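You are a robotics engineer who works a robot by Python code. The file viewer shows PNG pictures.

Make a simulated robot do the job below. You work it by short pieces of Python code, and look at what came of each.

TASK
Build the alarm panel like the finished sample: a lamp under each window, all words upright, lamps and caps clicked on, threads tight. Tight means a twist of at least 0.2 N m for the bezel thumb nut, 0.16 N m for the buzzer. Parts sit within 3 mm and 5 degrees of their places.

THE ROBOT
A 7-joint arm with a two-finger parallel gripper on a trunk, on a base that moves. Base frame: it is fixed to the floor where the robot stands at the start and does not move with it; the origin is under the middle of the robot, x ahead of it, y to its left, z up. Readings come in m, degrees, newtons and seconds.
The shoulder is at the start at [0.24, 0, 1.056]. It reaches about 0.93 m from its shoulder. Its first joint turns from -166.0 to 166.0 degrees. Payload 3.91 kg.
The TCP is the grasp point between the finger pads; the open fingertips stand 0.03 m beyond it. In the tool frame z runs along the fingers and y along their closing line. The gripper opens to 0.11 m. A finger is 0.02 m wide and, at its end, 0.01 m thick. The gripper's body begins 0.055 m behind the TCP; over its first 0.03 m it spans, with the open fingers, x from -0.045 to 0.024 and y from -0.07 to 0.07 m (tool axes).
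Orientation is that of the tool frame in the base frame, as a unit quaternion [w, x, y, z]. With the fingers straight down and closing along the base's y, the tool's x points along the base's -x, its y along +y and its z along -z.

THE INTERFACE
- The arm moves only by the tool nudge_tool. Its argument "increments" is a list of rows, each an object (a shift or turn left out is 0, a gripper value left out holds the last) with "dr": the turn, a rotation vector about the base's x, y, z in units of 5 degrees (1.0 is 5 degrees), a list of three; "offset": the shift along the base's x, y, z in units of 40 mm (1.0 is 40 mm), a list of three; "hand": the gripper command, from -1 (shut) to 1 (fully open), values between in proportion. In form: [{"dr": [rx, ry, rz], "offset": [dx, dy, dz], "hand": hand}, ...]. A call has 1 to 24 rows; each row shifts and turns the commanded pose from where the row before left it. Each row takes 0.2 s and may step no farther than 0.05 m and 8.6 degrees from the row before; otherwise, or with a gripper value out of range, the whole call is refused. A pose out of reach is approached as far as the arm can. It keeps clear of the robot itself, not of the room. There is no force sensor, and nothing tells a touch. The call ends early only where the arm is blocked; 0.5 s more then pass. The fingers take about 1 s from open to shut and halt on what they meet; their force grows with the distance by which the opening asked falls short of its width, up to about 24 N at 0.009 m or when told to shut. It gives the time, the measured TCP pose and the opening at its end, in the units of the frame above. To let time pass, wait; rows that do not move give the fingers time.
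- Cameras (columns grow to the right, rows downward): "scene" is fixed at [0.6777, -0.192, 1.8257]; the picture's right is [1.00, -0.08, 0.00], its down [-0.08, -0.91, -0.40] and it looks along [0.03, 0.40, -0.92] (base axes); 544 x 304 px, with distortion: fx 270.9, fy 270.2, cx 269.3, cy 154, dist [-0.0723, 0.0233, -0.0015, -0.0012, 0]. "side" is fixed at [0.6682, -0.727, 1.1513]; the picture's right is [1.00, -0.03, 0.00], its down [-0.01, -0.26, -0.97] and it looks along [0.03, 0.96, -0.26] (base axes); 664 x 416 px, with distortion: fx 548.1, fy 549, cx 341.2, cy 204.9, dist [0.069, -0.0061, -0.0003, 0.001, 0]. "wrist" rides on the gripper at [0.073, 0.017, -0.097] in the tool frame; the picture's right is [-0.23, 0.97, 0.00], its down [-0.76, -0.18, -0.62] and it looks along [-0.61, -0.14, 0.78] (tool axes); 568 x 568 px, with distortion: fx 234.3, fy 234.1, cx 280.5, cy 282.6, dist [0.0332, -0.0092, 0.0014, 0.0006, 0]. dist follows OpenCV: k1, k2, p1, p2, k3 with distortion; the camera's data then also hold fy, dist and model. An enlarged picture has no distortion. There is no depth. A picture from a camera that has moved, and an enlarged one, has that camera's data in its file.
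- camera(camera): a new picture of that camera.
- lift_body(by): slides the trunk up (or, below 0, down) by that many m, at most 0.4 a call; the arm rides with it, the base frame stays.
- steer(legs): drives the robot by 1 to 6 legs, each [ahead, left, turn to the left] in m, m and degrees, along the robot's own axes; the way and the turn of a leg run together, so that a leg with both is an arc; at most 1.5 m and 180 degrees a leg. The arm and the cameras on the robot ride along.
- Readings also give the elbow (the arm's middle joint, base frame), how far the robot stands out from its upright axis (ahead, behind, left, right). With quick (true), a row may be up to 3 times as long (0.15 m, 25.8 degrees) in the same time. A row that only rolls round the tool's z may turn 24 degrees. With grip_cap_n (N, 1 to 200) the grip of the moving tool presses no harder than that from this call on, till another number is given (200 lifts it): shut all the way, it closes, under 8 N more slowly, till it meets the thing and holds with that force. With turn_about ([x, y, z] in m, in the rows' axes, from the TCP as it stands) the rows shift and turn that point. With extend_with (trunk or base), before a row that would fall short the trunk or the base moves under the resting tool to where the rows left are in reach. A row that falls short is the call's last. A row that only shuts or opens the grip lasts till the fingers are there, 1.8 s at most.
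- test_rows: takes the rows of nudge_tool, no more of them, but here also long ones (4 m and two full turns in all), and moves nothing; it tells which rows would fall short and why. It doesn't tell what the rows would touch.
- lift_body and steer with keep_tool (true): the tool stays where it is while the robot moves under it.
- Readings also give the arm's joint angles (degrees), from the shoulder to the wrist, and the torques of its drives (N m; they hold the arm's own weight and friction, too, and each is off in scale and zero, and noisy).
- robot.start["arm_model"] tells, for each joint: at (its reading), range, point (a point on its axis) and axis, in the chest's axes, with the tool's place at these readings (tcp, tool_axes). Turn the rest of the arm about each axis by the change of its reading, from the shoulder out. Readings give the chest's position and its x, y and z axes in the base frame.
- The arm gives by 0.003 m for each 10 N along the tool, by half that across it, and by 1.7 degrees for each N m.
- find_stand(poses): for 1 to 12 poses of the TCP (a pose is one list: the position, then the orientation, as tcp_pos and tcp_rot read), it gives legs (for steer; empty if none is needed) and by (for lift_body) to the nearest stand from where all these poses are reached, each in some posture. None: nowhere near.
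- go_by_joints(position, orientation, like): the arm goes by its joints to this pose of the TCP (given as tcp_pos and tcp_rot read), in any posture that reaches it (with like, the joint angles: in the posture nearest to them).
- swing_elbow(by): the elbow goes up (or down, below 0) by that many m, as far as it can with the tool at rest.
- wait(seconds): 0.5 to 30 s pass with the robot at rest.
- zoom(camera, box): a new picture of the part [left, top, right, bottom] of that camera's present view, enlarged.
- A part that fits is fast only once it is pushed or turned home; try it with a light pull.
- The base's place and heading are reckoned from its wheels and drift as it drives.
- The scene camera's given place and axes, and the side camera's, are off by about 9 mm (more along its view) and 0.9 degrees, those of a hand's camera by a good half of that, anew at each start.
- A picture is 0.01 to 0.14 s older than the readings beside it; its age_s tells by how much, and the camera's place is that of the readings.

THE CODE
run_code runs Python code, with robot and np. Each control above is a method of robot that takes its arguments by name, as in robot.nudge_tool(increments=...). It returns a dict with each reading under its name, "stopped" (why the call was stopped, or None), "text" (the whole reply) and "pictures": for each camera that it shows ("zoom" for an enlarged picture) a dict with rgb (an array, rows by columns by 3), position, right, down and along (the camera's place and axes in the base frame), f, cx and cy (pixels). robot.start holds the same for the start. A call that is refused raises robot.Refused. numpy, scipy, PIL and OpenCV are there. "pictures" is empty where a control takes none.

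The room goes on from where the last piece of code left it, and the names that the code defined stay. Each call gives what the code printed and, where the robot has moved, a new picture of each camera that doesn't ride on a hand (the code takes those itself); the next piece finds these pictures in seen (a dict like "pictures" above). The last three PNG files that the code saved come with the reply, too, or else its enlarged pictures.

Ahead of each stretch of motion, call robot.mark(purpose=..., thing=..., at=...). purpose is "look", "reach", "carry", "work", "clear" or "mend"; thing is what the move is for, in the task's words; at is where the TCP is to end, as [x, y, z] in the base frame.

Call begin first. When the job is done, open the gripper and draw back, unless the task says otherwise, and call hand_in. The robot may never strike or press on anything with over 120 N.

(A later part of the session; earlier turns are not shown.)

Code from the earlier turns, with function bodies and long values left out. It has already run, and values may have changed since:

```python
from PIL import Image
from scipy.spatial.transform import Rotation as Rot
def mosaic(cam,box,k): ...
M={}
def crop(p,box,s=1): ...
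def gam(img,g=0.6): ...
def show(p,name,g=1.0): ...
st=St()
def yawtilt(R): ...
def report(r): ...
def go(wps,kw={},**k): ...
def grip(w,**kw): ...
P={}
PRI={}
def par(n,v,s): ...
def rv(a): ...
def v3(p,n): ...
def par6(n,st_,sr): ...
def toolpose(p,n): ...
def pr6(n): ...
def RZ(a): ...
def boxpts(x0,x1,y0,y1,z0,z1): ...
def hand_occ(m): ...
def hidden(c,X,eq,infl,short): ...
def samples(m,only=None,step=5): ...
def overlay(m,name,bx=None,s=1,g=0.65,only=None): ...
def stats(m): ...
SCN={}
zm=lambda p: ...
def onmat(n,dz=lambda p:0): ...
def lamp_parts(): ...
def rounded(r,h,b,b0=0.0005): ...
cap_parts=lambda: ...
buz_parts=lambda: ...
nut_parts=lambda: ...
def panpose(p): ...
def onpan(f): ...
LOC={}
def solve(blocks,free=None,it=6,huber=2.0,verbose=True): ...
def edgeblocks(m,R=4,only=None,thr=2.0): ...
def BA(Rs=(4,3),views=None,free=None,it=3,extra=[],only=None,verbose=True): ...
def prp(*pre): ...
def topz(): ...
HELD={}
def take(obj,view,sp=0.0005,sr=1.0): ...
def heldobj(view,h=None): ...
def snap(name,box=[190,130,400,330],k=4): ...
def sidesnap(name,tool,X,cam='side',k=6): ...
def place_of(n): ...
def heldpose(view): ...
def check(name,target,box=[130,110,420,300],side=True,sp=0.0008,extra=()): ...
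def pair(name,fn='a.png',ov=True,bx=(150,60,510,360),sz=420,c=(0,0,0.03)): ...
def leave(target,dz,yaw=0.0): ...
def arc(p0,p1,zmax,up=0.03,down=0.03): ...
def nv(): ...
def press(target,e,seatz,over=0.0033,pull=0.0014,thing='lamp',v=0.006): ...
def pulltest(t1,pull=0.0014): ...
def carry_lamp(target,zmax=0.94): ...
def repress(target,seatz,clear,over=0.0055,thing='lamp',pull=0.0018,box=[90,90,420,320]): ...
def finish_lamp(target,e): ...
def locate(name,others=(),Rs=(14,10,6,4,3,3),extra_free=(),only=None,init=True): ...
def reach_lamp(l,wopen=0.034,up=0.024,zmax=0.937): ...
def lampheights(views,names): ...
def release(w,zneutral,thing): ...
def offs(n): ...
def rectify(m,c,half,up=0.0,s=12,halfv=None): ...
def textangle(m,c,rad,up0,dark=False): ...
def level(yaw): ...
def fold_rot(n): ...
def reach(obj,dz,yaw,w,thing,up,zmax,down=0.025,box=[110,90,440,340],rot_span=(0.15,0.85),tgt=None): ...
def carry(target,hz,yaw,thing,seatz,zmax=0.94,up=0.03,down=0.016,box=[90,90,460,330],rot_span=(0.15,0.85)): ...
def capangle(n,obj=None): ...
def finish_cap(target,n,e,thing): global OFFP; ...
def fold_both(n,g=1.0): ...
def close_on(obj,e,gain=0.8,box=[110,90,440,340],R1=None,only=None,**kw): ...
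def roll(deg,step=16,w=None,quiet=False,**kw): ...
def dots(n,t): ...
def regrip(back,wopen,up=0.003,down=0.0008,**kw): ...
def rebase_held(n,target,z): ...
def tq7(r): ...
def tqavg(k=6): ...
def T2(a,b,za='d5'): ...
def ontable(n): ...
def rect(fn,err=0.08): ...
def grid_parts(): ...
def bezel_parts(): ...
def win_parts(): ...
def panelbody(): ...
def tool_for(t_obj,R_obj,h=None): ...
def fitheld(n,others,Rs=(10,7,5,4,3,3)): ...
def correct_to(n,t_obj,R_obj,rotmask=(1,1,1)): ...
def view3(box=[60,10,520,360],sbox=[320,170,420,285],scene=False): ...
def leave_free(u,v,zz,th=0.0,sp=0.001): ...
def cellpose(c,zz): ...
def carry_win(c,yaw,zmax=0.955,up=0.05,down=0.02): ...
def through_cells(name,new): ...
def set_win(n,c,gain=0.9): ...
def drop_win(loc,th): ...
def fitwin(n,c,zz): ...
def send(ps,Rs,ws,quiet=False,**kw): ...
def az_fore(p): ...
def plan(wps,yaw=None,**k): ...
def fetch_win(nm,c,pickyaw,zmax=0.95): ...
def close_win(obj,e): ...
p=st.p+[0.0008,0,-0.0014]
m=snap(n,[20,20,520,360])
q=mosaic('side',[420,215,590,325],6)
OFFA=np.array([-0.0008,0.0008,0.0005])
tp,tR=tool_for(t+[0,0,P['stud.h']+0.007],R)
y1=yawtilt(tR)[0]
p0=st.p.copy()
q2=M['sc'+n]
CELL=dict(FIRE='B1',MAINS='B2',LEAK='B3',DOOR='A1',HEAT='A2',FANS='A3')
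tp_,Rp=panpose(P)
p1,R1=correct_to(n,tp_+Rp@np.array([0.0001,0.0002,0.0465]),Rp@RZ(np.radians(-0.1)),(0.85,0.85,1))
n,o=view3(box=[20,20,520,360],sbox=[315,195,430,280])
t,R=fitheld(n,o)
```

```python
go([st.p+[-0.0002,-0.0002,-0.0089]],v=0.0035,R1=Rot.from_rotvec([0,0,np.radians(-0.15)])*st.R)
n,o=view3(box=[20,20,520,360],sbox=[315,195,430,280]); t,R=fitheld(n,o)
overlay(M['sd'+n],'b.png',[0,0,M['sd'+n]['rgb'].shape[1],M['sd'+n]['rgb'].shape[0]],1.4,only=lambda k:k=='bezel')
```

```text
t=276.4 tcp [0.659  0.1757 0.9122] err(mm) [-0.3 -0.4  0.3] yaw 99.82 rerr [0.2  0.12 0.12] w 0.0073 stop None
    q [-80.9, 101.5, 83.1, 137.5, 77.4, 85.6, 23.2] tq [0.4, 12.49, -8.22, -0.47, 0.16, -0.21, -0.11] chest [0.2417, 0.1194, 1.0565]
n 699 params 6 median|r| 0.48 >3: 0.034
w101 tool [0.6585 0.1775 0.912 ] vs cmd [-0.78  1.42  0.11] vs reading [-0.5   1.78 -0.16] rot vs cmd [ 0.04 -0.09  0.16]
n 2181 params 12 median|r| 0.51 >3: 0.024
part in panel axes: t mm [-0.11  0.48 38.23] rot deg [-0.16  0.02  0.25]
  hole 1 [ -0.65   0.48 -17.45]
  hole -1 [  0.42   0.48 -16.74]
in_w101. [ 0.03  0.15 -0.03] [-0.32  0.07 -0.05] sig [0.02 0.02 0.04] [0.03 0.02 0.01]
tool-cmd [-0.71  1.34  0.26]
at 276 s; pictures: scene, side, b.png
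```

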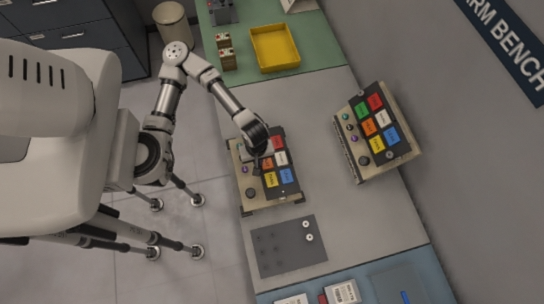

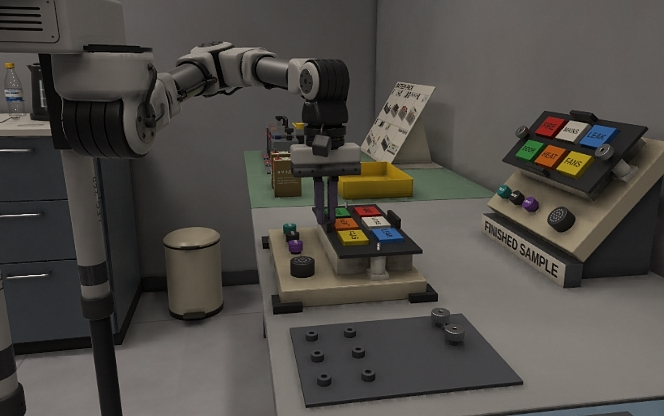

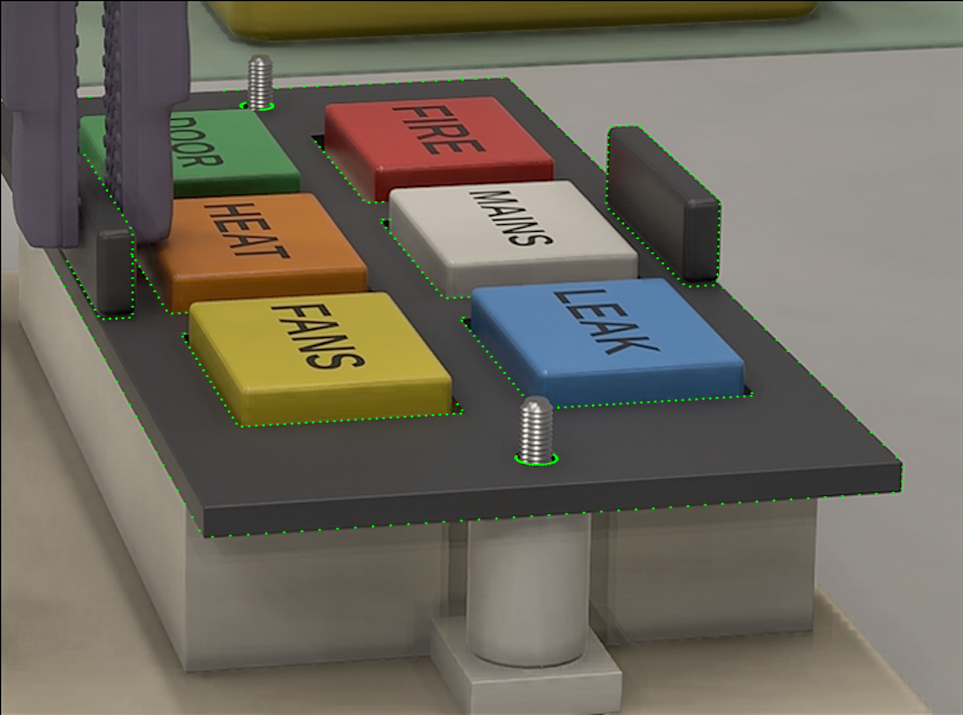

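```python
robot.mark(purpose='clear',thing='bezel',at=list(st.p+[0,0,0.03]))
send([st.p]*2,[st.R]*2,[0.015]*2,quiet=True); leave_free(-0.0001,0.0004,0.0371,np.radians(0.25)); PRI['bezel.pz']=(0.0371,0.001)
OFFA=np.array([-0.0008,0.0009,0.0003])
n,e=reach('nut1',P['nut.h']-0.010+0.03,189.7,0.036,'thumb nut',0.022,0.95,down=0.035,box=[110,60,460,340]); pair(n,sz=700)
q=mosaic('side',[315,195,430,280],6); q.update(tool=n,gw=0.036,scn=dict(SCN)); M['side3']=q
q2=mosaic('scene',[228,120,310,205],6); q2.update(tool=n,gw=0.036,scn=dict(SCN)); M['scene3']=q2
show(crop(q2,[0,0,q2['rgb'].shape[1],q2['rgb'].shape[0]],1.6),'b.png',0.8)
```

```text
t=282.1 tcp [ 0.8131 -0.0463  0.8443] err(mm) [-0.5 -0.1 -0.5] yaw -170.71 rerr [ 0.2   0.36 -0.41] w 0.0352 stop None
    q [-31.4, 102.0, 100.8, 103.5, 80.4, 77.1, -79.2] tq [0.54, 17.12, -9.56, 0.03, 0.12, -0.21, -0.11] chest [0.2416, 0.1194, 1.0566]
n 302 params 6 median|r| 1.19 >3: 0.033
w102 tool [ 0.8123 -0.0453  0.8449] vs cmd [-1.3   0.87  0.05] vs reading [-0.84  0.98  0.56] rot vs cmd [ 0.08  0.37 -0.44]
  off target mm [-0.5  -0.03 -0.25]
at 282 s; pictures: scene, side, a.png, b.png
```

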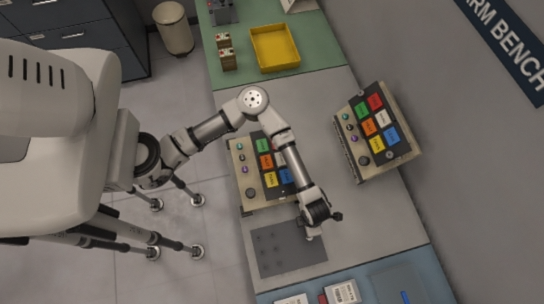

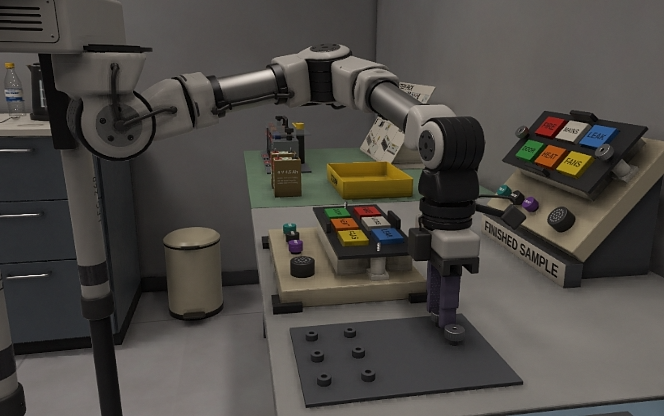

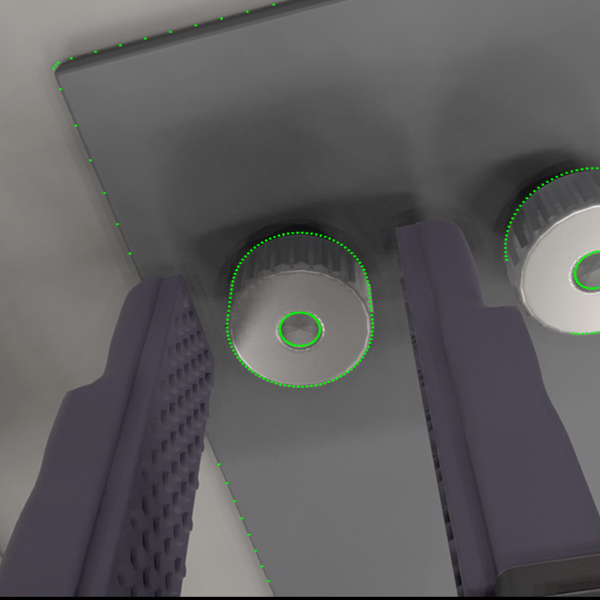

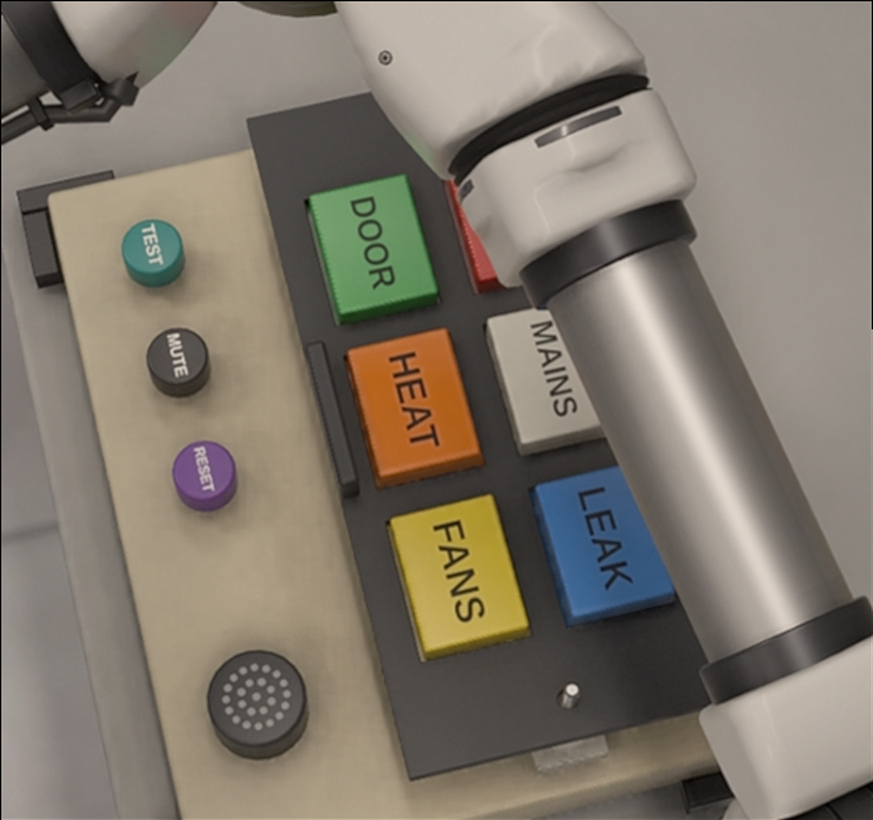

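```python
M['scene3']['mask']=lambda V:(V[:,0]<200+0.42*(V[:,1]))&(V[:,1]>60)&~((V[:,0]>215)&(V[:,1]<110))
M['side3']['mask']=lambda V:V[:,0]<540
for k,c in CELL.items():
    l=LOC[c](P); par(k+'.pu',l[0],0.001); par(k+'.pv',l[1],0.001); par(k+'.pt',0,np.radians(0.8))
BA((6,5,4,3),views=['side3','scene3'],free=lambda k:k.endswith(('.pu','.pv','.pt')) or k=='bezel.pz',only=lambda k:k in list(CELL)+['bezel','grid'])
def wins():
    for k,c in CELL.items(): print(k,np.round((np.array([P[k+'.pu'],P[k+'.pv']])-LOC[c](P)[:2])*1000,1),round(np.degrees(P[k+'.pt']),1),end=' | ')
    for k in ('grid','bezel'): print(k,np.round(np.array([P[k+'.pu'],P[k+'.pv'],P[k+'.pz']])*1000,1),round(np.degrees(P[k+'.pt']),2),end=' | ')
    print()
wins()
fold_both(n,0.8)
n=close_on('nut1',e*0+[-0.0005,0,0],gain=0.8,R1=level(189.7),box=[110,60,460,340])
n,e=carry('s2',P['stud.h']+0.005,277,'thumb nut',0.0425,zmax=0.952,up=0.065,down=0.012,rot_span=(0.1,0.92),box=[60,40,500,350]); pair(n,bx=(100,0,560,330)); overlay(M[n],'b.png',[0,0,M[n]['rgb'].shape[1],M[n]['rgb'].shape[0]],0.6)
```

```text
n 1217 params 25 median|r| 0.46 >3: 0.026
FIRE [0.9 0.7] -0.0 | MAINS [-0.3  0.8] -0.1 | LEAK [ 0.1 -0.1] -0.0 | DOOR [ 0.6 -0.5] -0.1 | HEAT [0.  0.9] -0.1 | FANS [-0.1  0.2] 0.2 | grid [0.2 0.5 0.3] -0.41 | bezel [-0.1  0.7 37.3] -0.28 | 
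grip 0.0232
n 162 params 6 median|r| 0.54 >3: 0.025
w103 tool [ 0.8117 -0.0453  0.8448] vs cmd [-1.85  0.84  0.02] vs reading [-0.99  0.85  0.53] rot vs cmd [-0.   -0.19  0.1 ]
in hand [ 0.91  0.1  39.83]
t=287.2 tcp [0.7398 0.0636 0.9297] err(mm) [ 0.2  1.5 -0.2] yaw -82.87 rerr [0.08 0.09 0.13] w 0.0232 stop None
    q [-55.0, 111.1, 89.0, 122.1, 71.4, 80.0, -162.7] tq [-0.51, 13.15, -8.66, -0.9, 0.15, -0.18, -0.05] chest [0.2411, 0.1185, 1.0565]
n 1409 params 12 median|r| 0.89 >3: 0.099
w104 tool [0.7397 0.063  0.93  ] vs cmd [0.05 0.96 0.04] vs reading [-0.11 -0.58  0.28] rot vs cmd [0.07 0.02 0.15]
  part-target mm [ 0.75 -0.25 59.19] axis [ 0.006 -0.017  1.   ] in hand [ 0.56 -0.03 40.7 ]
at 287 s; pictures: scene, side, a.png, b.png
```

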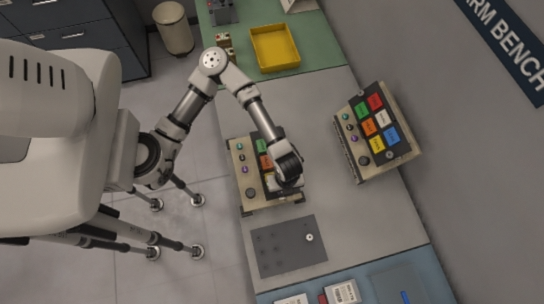

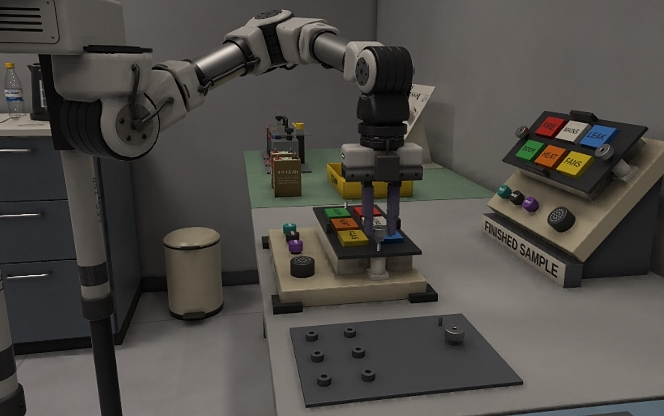

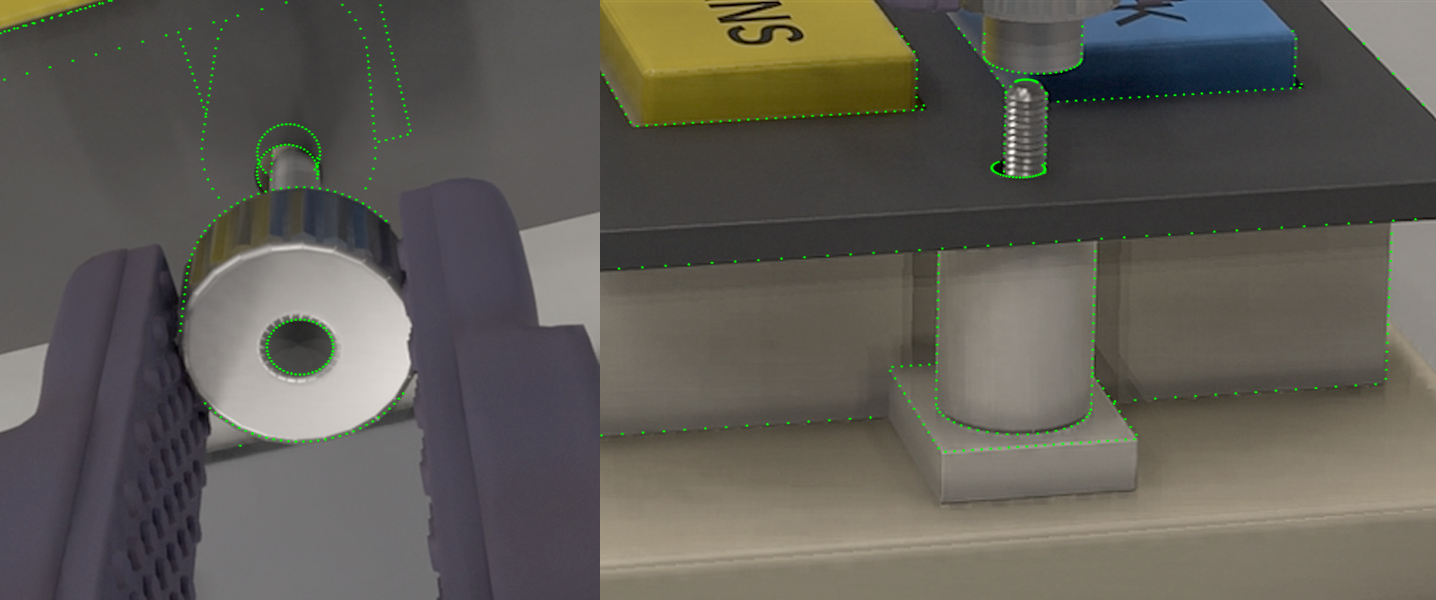

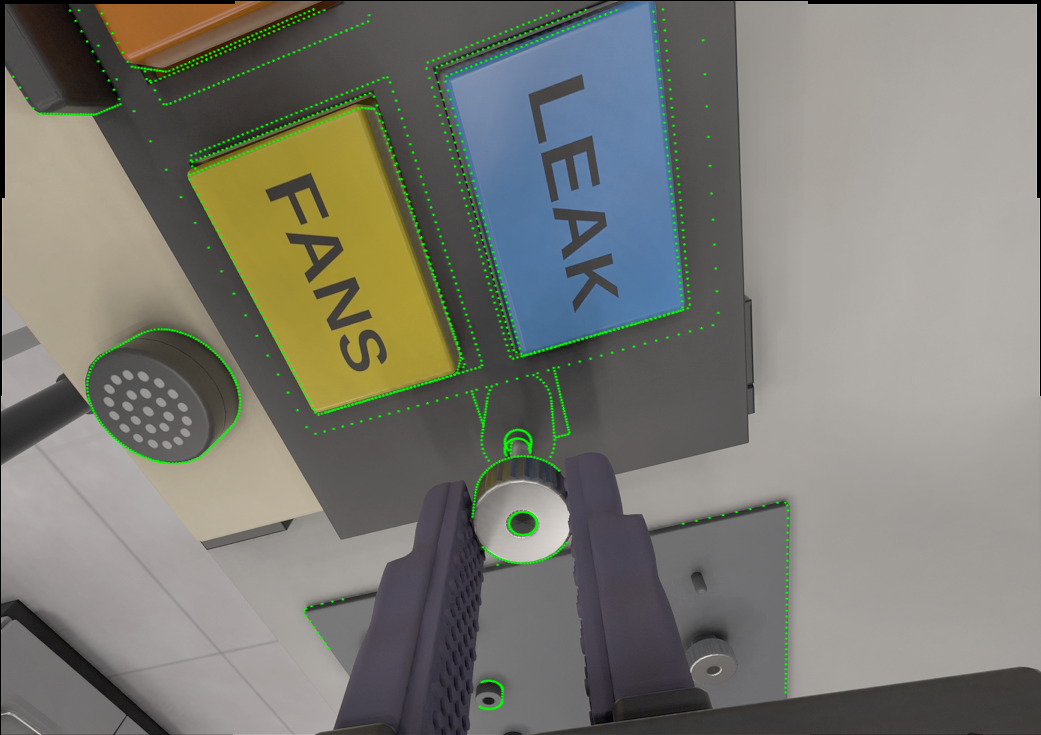

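```python
_hand_occ=hand_occ
def hand_occ(m):
    L=_hand_occ(m)
    if 'bezel' in m['scn'] and m['cam']=='wrist':
        t,R=m['scn']['bezel']['pose'](P); L.append(boxpts(-P['bd.hx']+.0013,P['bd.hx']-.0013,-P['bd.hy']+.0013,P['bd.hy']-.0013,0.0013,P['bd.h']-0.0013)@R.T+t)
    return L
def seg(fn,err=0.08): return dict(pts=lambda p:np.array(fn(p),float),sil=False,edges=[(0,1)],err=err,occ=False)
extra=[]
for su in (-1,1):
    for j in range(7): extra.append(seg(lambda p,su=su,j=j:[(su*p['bd.hx'],p['bd.hy']*(-1+2*j/7),p['bd.h']),(su*p['bd.hx'],p['bd.hy']*(-1+2*(j+1)/7),p['bd.h'])]))
    extra.append(seg(lambda p,su=su:[(-p['bd.hx'],su*p['bd.hy'],p['bd.h']),(p['bd.hx'],su*p['bd.hy'],p['bd.h'])]))
SCN['bezel']['parts']+=extra
def nutfit(n,target):
    s=place_of(target); ok=lambda k:k not in CELL and k!='grid'
    locate(n,['sd'+n],extra_free=(HELD['key']+'.',),only=ok)
    t,R=heldpose(n); print('  nut-target mm',np.round((t-s)*1000,2),'axis',np.round(R[:,2],3),'in hand',np.round((HELD['t']+v3(P,HELD['key']+'.'))*1000,2)); return t-s
def nutcheck(target,box=[60,40,500,350],sp=0.0006):
    n=nv(); m=snap(n,box); k='in_'+n; par6(k+'.',sp,0.7)
    for c in 'xyzabc': P[k+'.'+c]=P[HELD['key']+'.'+c]; PRI[k+'.'+c]=(P[k+'.'+c] if c in 'xyz' else 0,PRI[k+'.'+c][1])
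    HELD['key']=k; m['scn'][HELD['name']]=heldobj(n); sidesnap('sd'+n,n,place_of(target)+[0,0,0.055]); return n,nutfit(n,target)
sidesnap('sd'+n,n,place_of('s2')+[0,0,0.055])
e=nutfit(n,'s2'); pair(n,bx=(150,30,510,330))
```

```text
n 1334 params 12 median|r| 0.55 >3: 0.063
w104 tool [0.7396 0.0631 0.9295] vs cmd [-0.03  1.07 -0.4 ] vs reading [-0.19 -0.48 -0.15] rot vs cmd [-0.01  0.09  0.15]
  nut-target mm [ 0.76 -0.37 59.06] axis [0.002 0.001 1.   ] in hand [ 0.38  0.09 40.39]
at 287 s; pictures: a.png
```

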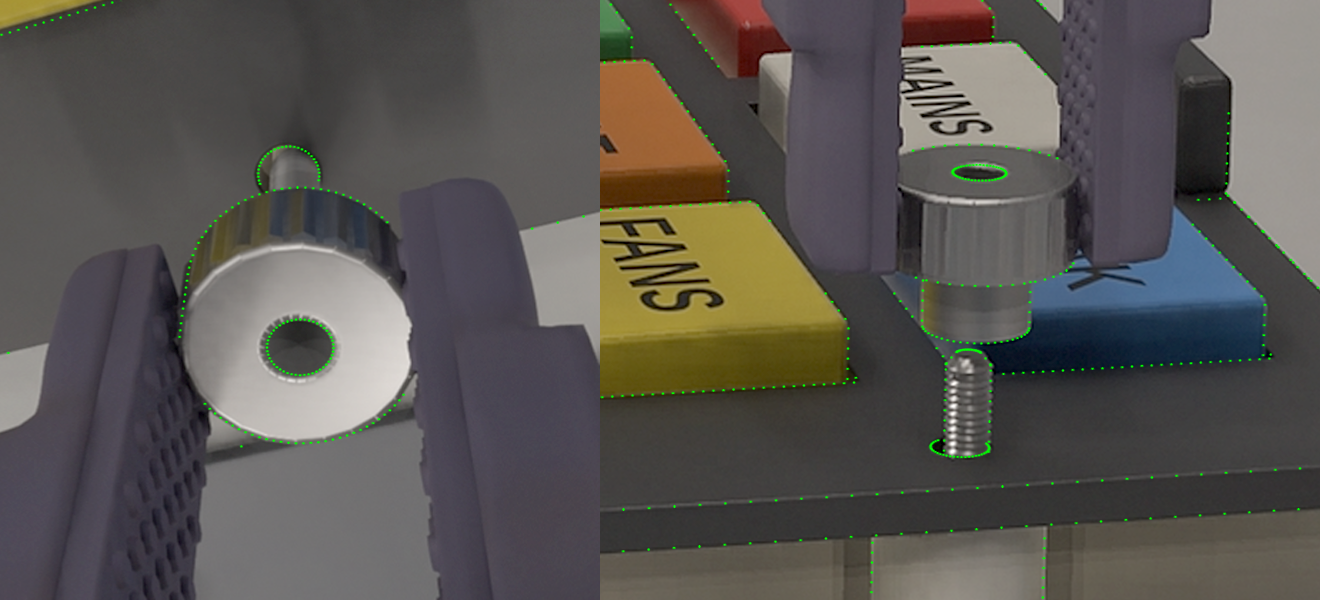

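```python
s=place_of('s2'); ZB=P['bezel.pz']+P['bd.h']; print(ZB)
robot.mark(purpose='work',thing='thumb nut',at=list(s+[0,0,ZB+0.040]))
p0=st.p.copy(); d=np.array([-e[0],-e[1],0])
go([p0+d+[0,0,-0.002],p0+d+[0,0,0.0440-e[2]]],v=0.004)
n,e=nutcheck('s2'); pair(n,bx=(150,60,510,360))
```

```text
0.04273256422578675
t=288.6 tcp [0.7395 0.0626 0.9173] err(mm) [0.6 0.2 2.4] yaw -82.94 rerr [0.08 0.09 0.06] w 0.0232 stop None
    q [-54.8, 110.4, 90.6, 122.6, 72.9, 78.9, -163.1] tq [1.64, 12.68, -7.26, -0.61, -0.11, -0.8, -0.12] chest [0.2409, 0.1187, 1.0567]
n 1151 params 12 median|r| 0.47 >3: 0.068
w105 tool [0.7389 0.0638 0.9172] vs cmd [0.02 1.36 2.3 ] vs reading [-0.6   1.18 -0.12] rot vs cmd [0.04 0.02 0.11]
  nut-target mm [ 0.05  0.78 46.5 ] axis [0.005 0.002 1.   ] in hand [ 0.84  0.09 40.59]
at 289 s; pictures: scene, side, a.png
```

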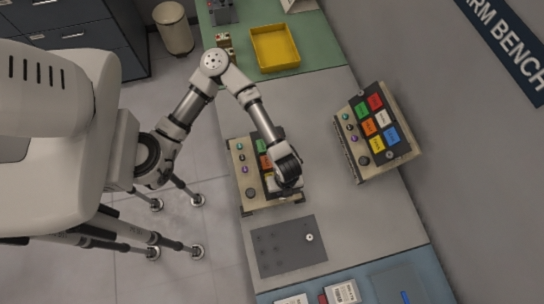

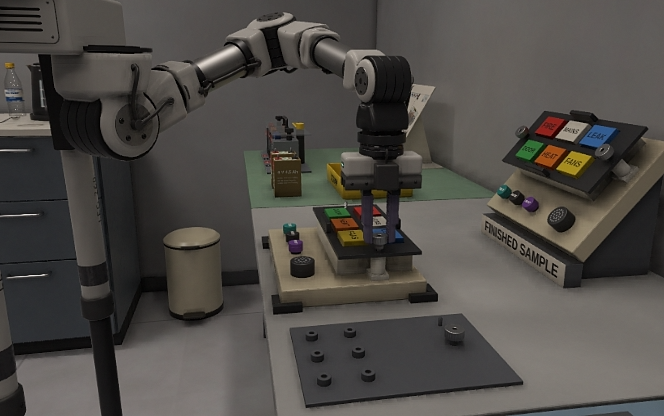

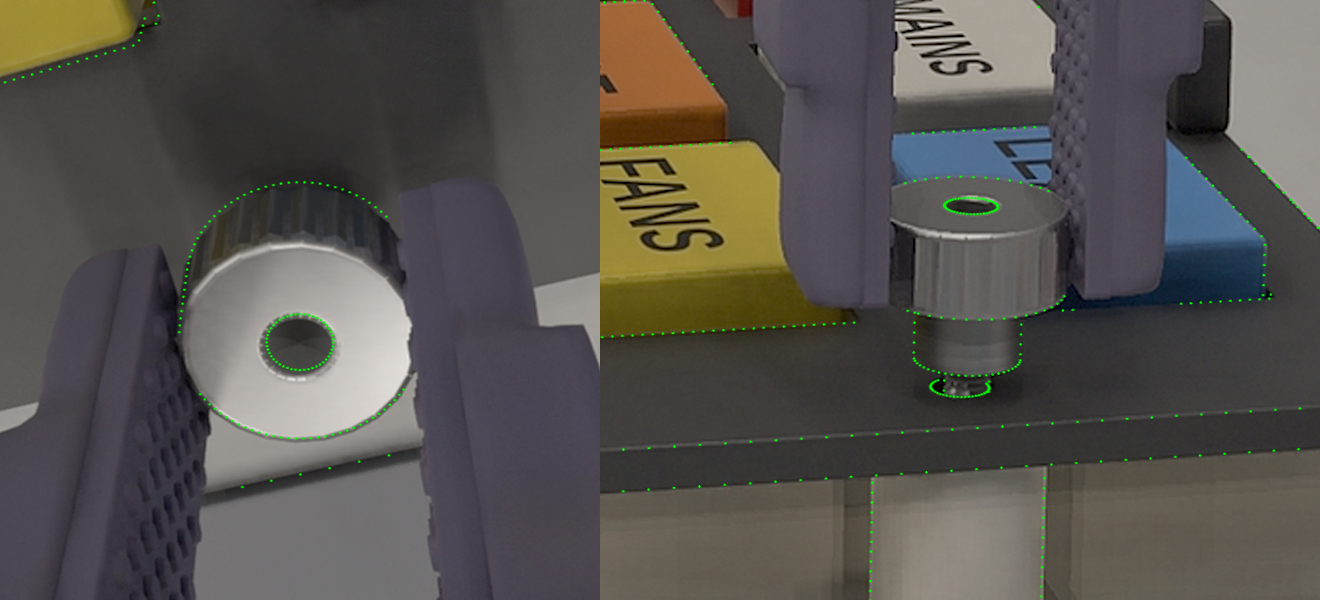

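```python
roll(325,step=18)
n,e=nutcheck('s2'); pair(n,bx=(150,60,510,360))
```

```text
t=293.5 tcp [0.7386 0.063  0.9158] err(mm) [-0.3  0.6  0.9] yaw -47.65 rerr [ 0.36 -0.04  0.35] w 0.0232 stop None
    q [-52.9, 90.0, 79.6, 122.8, 84.6, 99.1, 157.4] tq [1.94, 14.1, -8.8, 0.9, -0.32, -0.62, -0.07] chest [0.2408, 0.1191, 1.0561]
n 1532 params 12 median|r| 0.65 >3: 0.031
w106 tool [0.7391 0.0638 0.9161] vs cmd [0.21 1.38 1.23] vs reading [0.49 0.8  0.31] rot vs cmd [ 0.4 -0.2  0.4]
  nut-target mm [ 0.48  1.1  45.73] axis [-0.005 -0.01   1.   ] in hand [ 0.6   0.65 40.3 ]
at 293 s; pictures: scene, side, a.png
```

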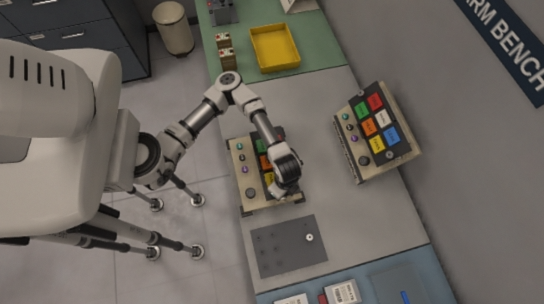

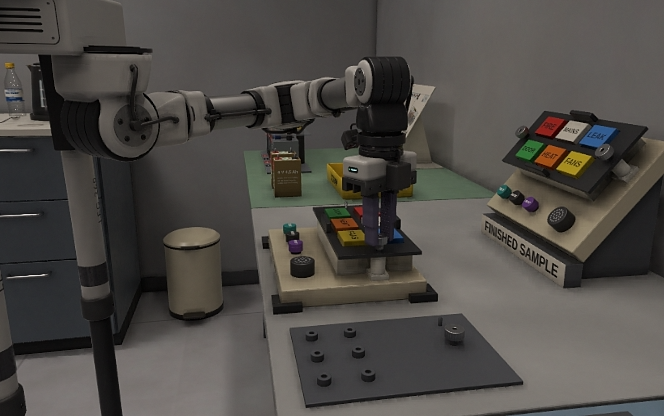

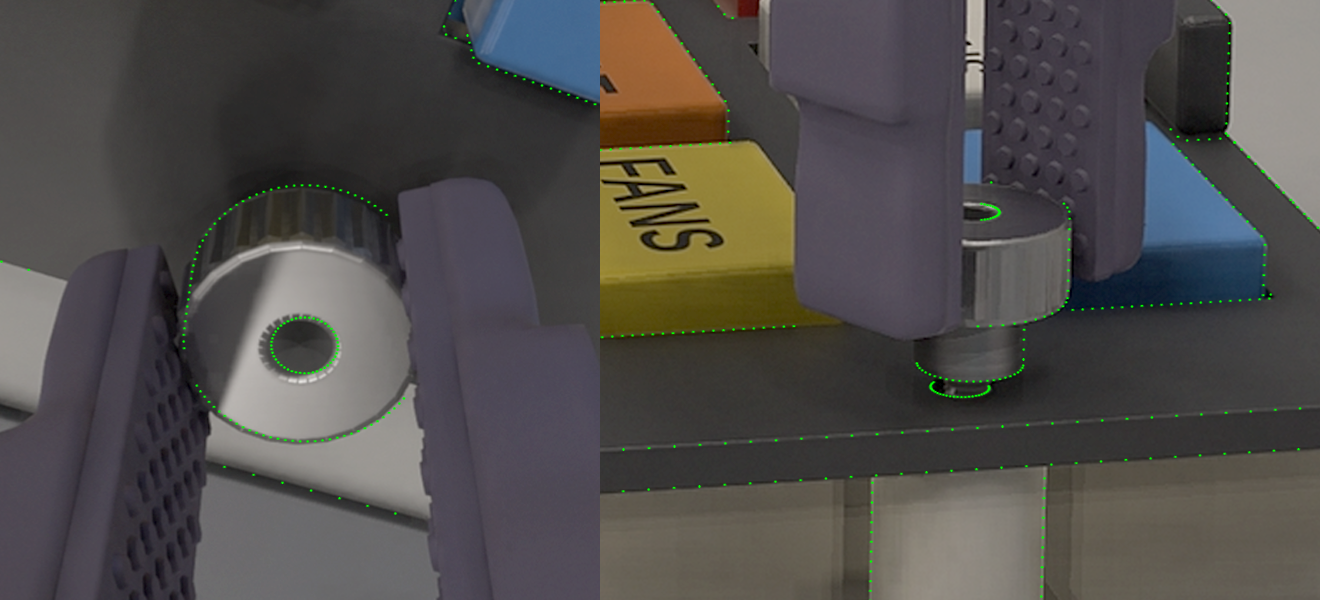

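```python
def nutz(nm,target,z0,box=[130,60,460,350]):
    n=nv(); h=dict(HELD); HELD.clear(); m=snap(n,box); HELD.update(h)
    k='nz_'+n; par(k,z0,0.002); f=LOC[target]
    def pose(p): t,R=panpose(p); return t+R@(np.array(f(p),float)+[0,0,p[k]]),R
    m['scn'][nm]=dict(pose=pose,parts=h['parts'][:2]); sidesnap('sd'+n,n,place_of(target)+[0,0,0.055])
    locate(n,only=lambda x:x not in CELL and x not in('grid',nm))
    BA((5,4,3),views=['sd'+n],free=lambda x:x==k,only=lambda x:x==nm,verbose=False)
    print('  nut gap mm %.2f'%((P[k]-ZB)*1000),' fingertips above nut bottom %.1f'%((toolpose(P,n)[0][2]-0.03-place_of(target)[2]-P[k])*1000)); return n,P[k]
def regrip(back,wopen,shift=(0,0,0),down=0.0008,**kw):
    p=st.p+shift; send([p,p],[st.R]*2,[wopen,wopen],quiet=True)
    roll(-back,step=22,quiet=True)
    r=grip(0.0,quiet=True,**kw); print('grip',r['grip_width'],'q7',r['joint angles'][6],'tq',r['joint torques'])
    if down: send([st.p+[0,0,-down]],[st.R],[None],quiet=True)
regrip(322,0.032,shift=(0.0,0.0004,0.0008))
r=roll(324,step=18)
n,zn=nutz('nut1','s2',0.0446); pair(n,'b.png',bx=(150,60,510,360))
if zn-ZB>0.0013 and tq7(r)<0.05:
    regrip(324,0.032,shift=(0,0,-0.0001))
    r=roll(324,step=18)
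    n,zn=nutz('nut1','s2',zn-0.0009); pair(n,bx=(150,60,510,360))
```

```text
grip 0.0229 q7 -160.7 tq [0.4, 14.13, -8.16, -0.03, -0.33, 0.07, -0.08]
t=304.4 tcp [0.7389 0.0642 0.9146] err(mm) [ 0.   1.4 -0.3] yaw -49.95 rerr [0.35 0.21 0.05] w 0.0227 stop None
    q [-53.0, 88.9, 80.0, 122.9, 85.5, 99.3, 159.6] tq [1.58, 14.53, -9.28, 0.64, -0.21, -0.58, -0.06] chest [0.2409, 0.1203, 1.0627]
n 736 params 6 median|r| 0.55 >3: 0.027
w107 tool [0.7387 0.0644 0.9155] vs cmd [-0.14  1.59  0.66] vs reading [-0.16  0.21  0.95] rot vs cmd [0.19 0.06 0.3 ]
  nut gap mm 2.29  fingertips above nut bottom 10.4
grip 0.0217 q7 -160.7 tq [-0.01, 13.58, -8.34, -0.19, -0.33, 0.1, -0.09]
t=315.6 tcp [0.7381 0.0627 0.914 ] err(mm) [-0.8 -0.1  0. ] yaw -50.05 rerr [ 0.26  0.01 -0.05] w 0.0217 stop None
    q [-53.1, 90.2, 80.0, 122.8, 84.5, 98.6, 159.8] tq [-0.02, 14.89, -9.31, -0.26, 0.56, -0.45, -0.06] chest [0.2415, 0.1192, 1.0554]
n 709 params 6 median|r| 0.59 >3: 0.037
w108 tool [0.739  0.0641 0.9141] vs cmd [0.11 1.3  0.12] vs reading [0.89 1.41 0.1 ] rot vs cmd [ 0.22 -0.04  0.16]
  nut gap mm 1.39  fingertips above nut bottom 9.9
at 316 s; pictures: scene, side, b.png, a.png
```

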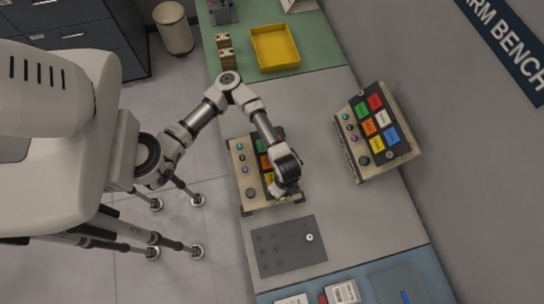

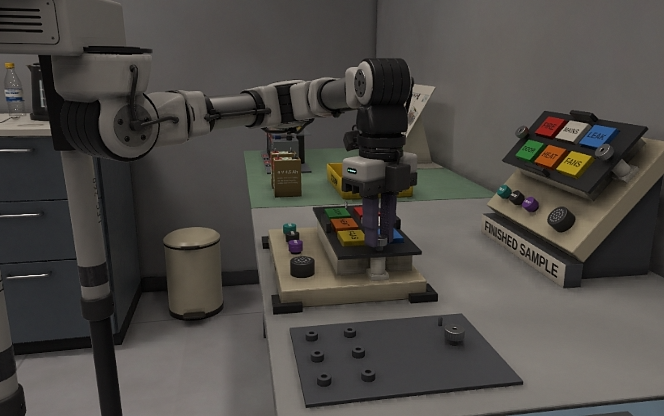

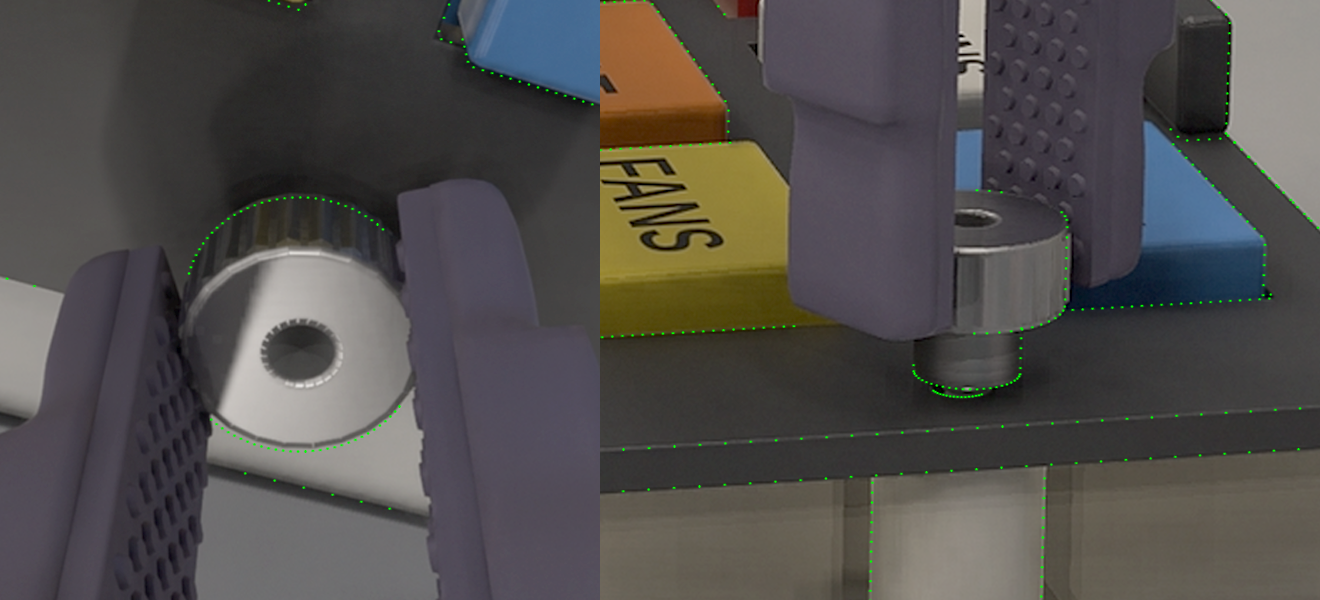

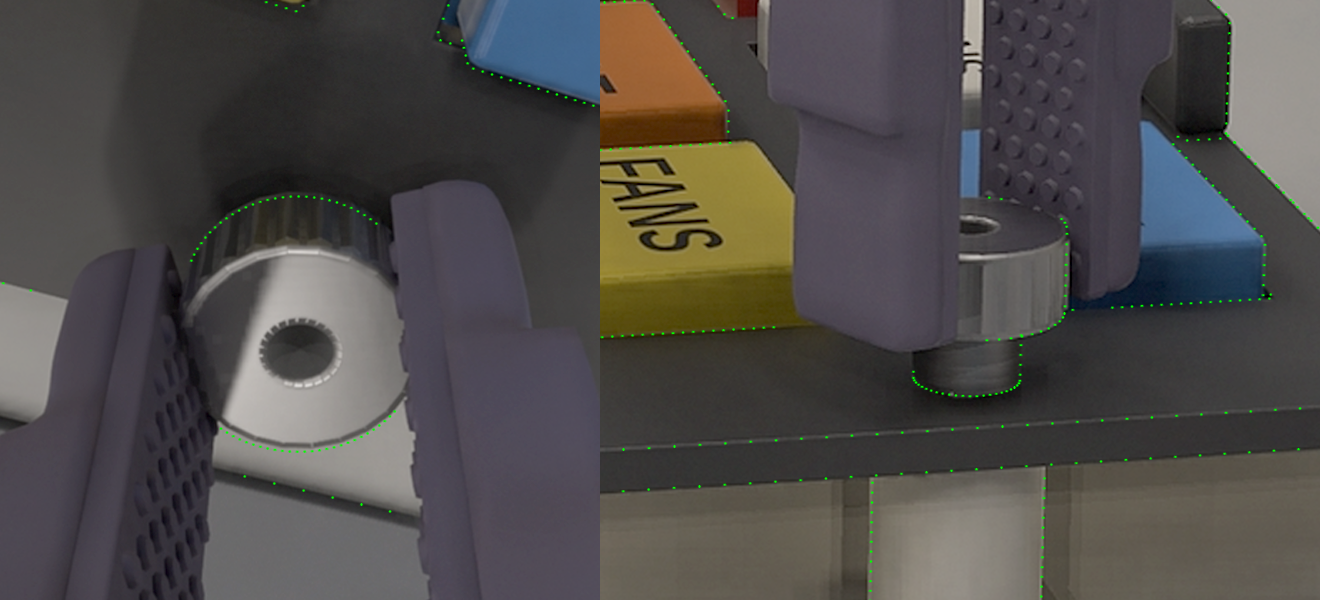

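```python
regrip(324,0.032,shift=(0,0,0.0002))
r=roll(324,step=18)
n,zn=nutz('nut1','s2',zn-0.0009); pair(n,bx=(150,60,510,360))
```

```text
grip 0.0223 q7 -160.9 tq [0.3, 13.25, -7.88, -0.01, -0.41, 0.08, -0.06]
t=326.1 tcp [0.7392 0.0626 0.9129] err(mm) [ 0.3 -0.2 -0.5] yaw -49.69 rerr [ 0.1  -0.05  0.31] w 0.0218 stop None
    q [-53.2, 89.7, 80.2, 123.1, 85.1, 98.4, 159.6] tq [-0.07, 13.75, -8.85, 1.39, -0.36, 0.34, 0.0] chest [0.2408, 0.1175, 1.0588]
n 699 params 6 median|r| 0.64 >3: 0.036
w109 tool [0.7392 0.064  0.9136] vs cmd [0.29 1.14 0.19] vs reading [-0.03  1.35  0.67] rot vs cmd [ 0.01 -0.15  0.33]
  nut gap mm 0.62  fingertips above nut bottom 10.1
at 326 s; pictures: scene, side, a.png
```

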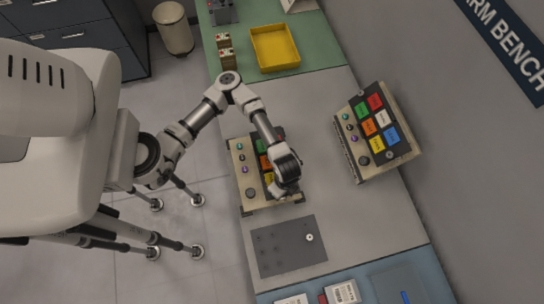

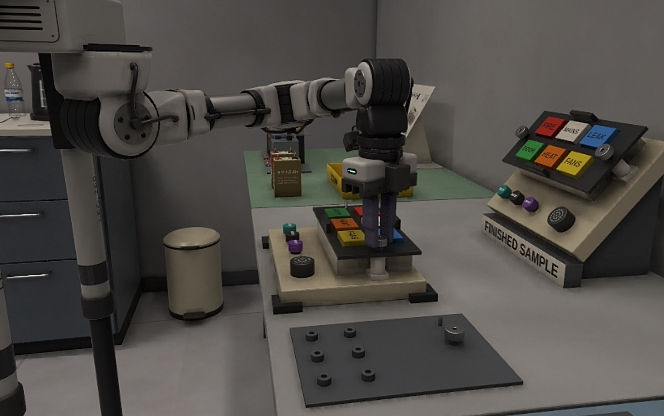

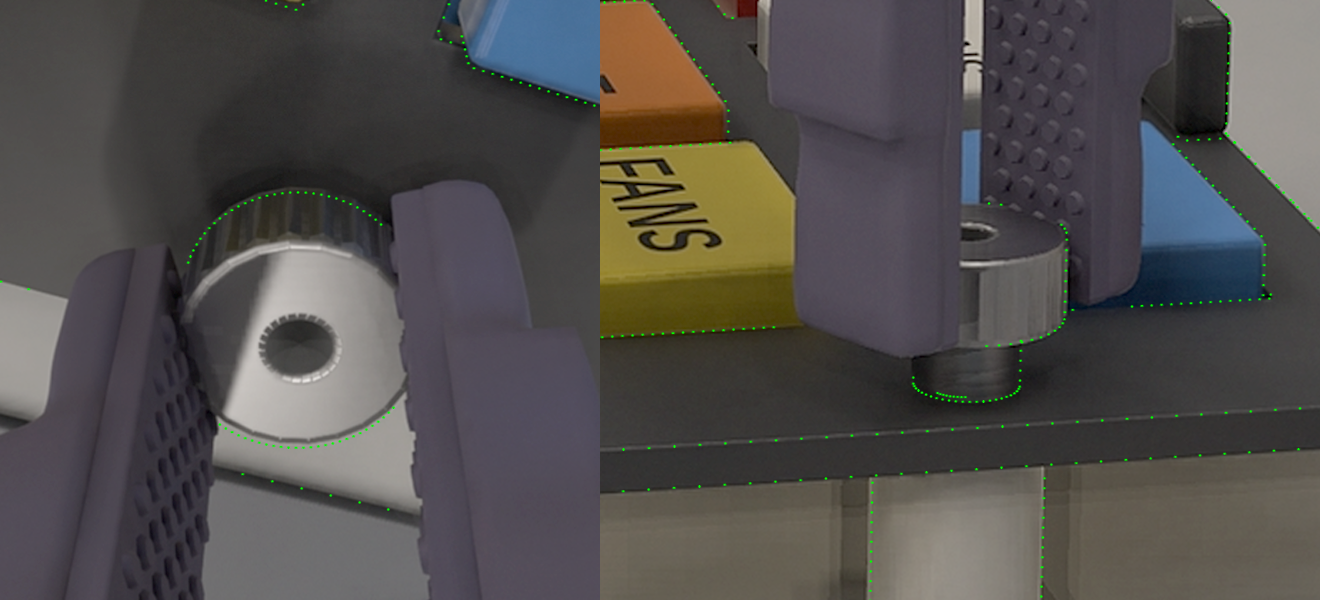

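```python
regrip(324,0.032,shift=(0,0,0.0002),down=0.0005); tot=0
for d in (100,50,45,45,40,40):
    r=roll(d,step=14); tot+=d
    if tq7(r)>0.05: break
print(tot); n,zn=nutz('nut1','s2',zn-0.0004); pair(n,bx=(150,60,510,360))
```

```text
grip 0.0227 q7 -161.2 tq [0.53, 13.38, -7.8, -0.58, -0.24, 0.0, -0.1]
t=334.2 tcp [0.7395 0.0631 0.9126] err(mm) [ 0.6  0.3 -0.5] yaw 174.38 rerr [-0.1   0.23  0.38] w 0.0221 stop None
    q [-54.6, 101.0, 86.2, 122.9, 78.7, 87.2, -62.9] tq [1.01, 13.7, -9.9, -1.08, 0.55, -0.86, -0.02] chest [0.2415, 0.119, 1.058]
t=335.6 tcp [0.7396 0.0633 0.9125] err(mm) [ 0.7  0.5 -0.6] yaw 124.46 rerr [-0.1   0.05  0.46] w 0.0221 stop None
    q [-54.4, 97.5, 84.1, 122.8, 80.3, 90.7, -13.4] tq [0.24, 13.97, -9.11, -0.17, 0.22, -0.02, -0.03] chest [0.2415, 0.1173, 1.0569]
t=336.8 tcp [0.7398 0.0633 0.9124] err(mm) [ 0.9  0.5 -0.7] yaw 79.86 rerr [-0.07  0.09  0.86] w 0.0222 stop None
    q [-54.1, 95.2, 82.9, 122.8, 81.6, 93.1, 30.7] tq [0.91, 13.86, -9.08, 0.22, 0.13, -0.09, 0.26] chest [0.2415, 0.1173, 1.0569]
195
n 540 params 6 median|r| 0.53 >3: 0.009
w110 tool [0.7391 0.065  0.9133] vs cmd [0.21 2.16 0.22] vs reading [-0.71  1.68  0.9 ] rot vs cmd [-0.01  0.08  1.1 ]
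  nut gap mm 0.03  fingertips above nut bottom 10.4
at 337 s; pictures: scene, side, a.png
```

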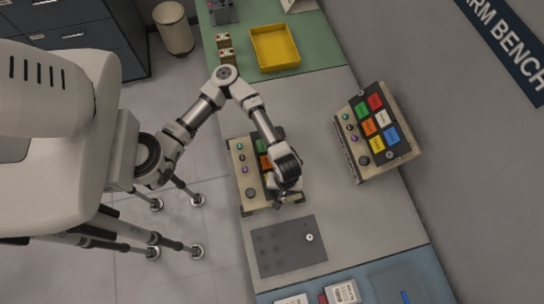

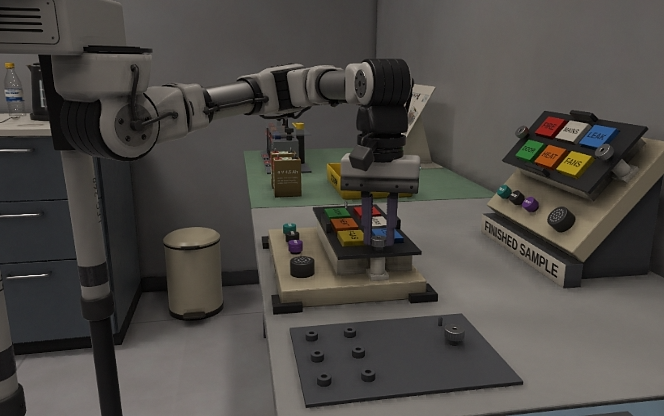

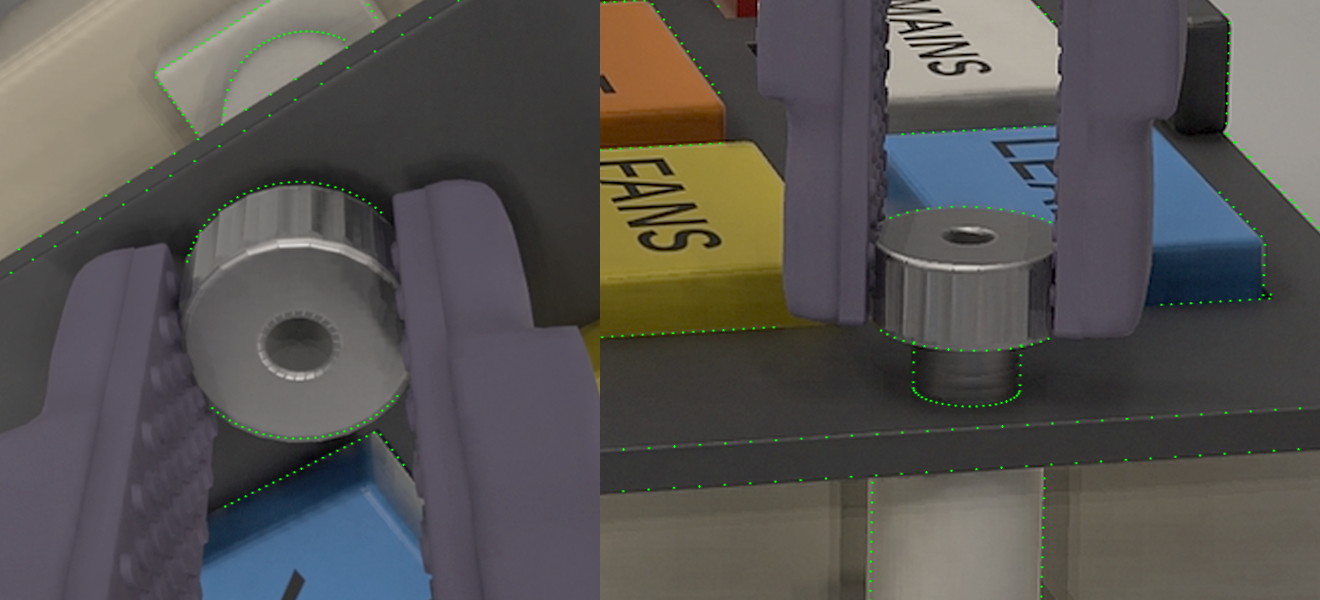

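```python
tqavg(3)
```

```text
tq7 [0.09, 0.09, 0.02] mean-zero 0.156
at 338 s; pictures: scene, side
```

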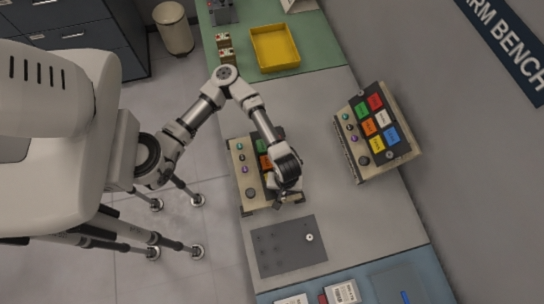

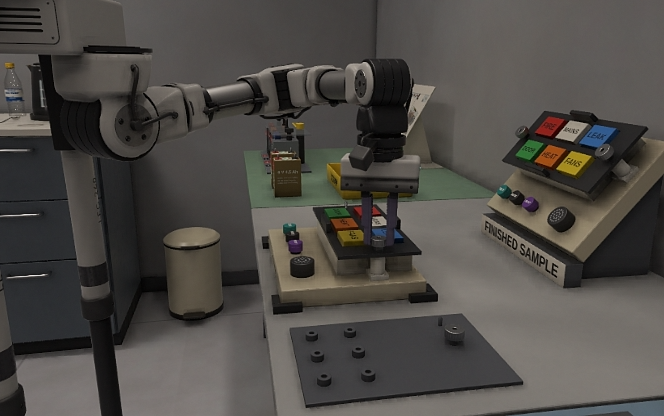

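```python
n0=n
r=roll(20,step=7); n,zn=nutz('nut1','s2',zn); tqavg(3); report(st.last)
def nuttop(n,target,zn,name=None):
    return rectify(M[n],place_of(target)+[0,0,zn+P['nut.h']],0.014,0,20)
Image.fromarray(gam(np.concatenate([nuttop(n0,'s2',zn),nuttop(n,'s2',zn)],1),0.7)).save('a.png')
a,b=M['sd'+n0],M['sd'+n]; Image.fromarray(gam(np.concatenate([crop(a,[260,150,400,280],4.5)['rgb'],crop(b,[260,150,400,280],4.5)['rgb']],1),0.7)).save('b.png')
```

```text
t=339.5 tcp [0.7395 0.0625 0.9124] err(mm) [ 0.6 -0.3 -0.7] yaw 59.49 rerr [-0.06  0.1   0.49] w 0.023 stop None
    q [-53.8, 94.3, 82.4, 122.8, 82.1, 94.1, 50.8] tq [0.59, 14.1, -8.92, 0.11, 0.11, -0.07, 0.0] chest [0.2415, 0.1173, 1.0569]
n 531 params 6 median|r| 0.40 >3: 0.019
w111 tool [0.7389 0.0642 0.9132] vs cmd [0.02 1.39 0.11] vs reading [-0.6   1.71  0.79] rot vs cmd [0.07 0.08 0.8 ]
  nut gap mm 0.07  fingertips above nut bottom 10.3
tq7 [0.0, -0.05, -0.07] mean-zero 0.049
t=341.0 tcp [0.7395 0.0625 0.9124] err(mm) [ 0.6 -0.3 -0.7] yaw 59.33 rerr [-0.01  0.26  0.33] w 0.023 stop None
    q [-53.8, 94.3, 82.4, 122.8, 82.1, 94.1, 51.0] tq [0.27, 14.75, -8.87, 0.17, 0.16, -0.19, -0.07] chest [0.2415, 0.1173, 1.0569]
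at 341 s; pictures: scene, side, a.png, b.png
```

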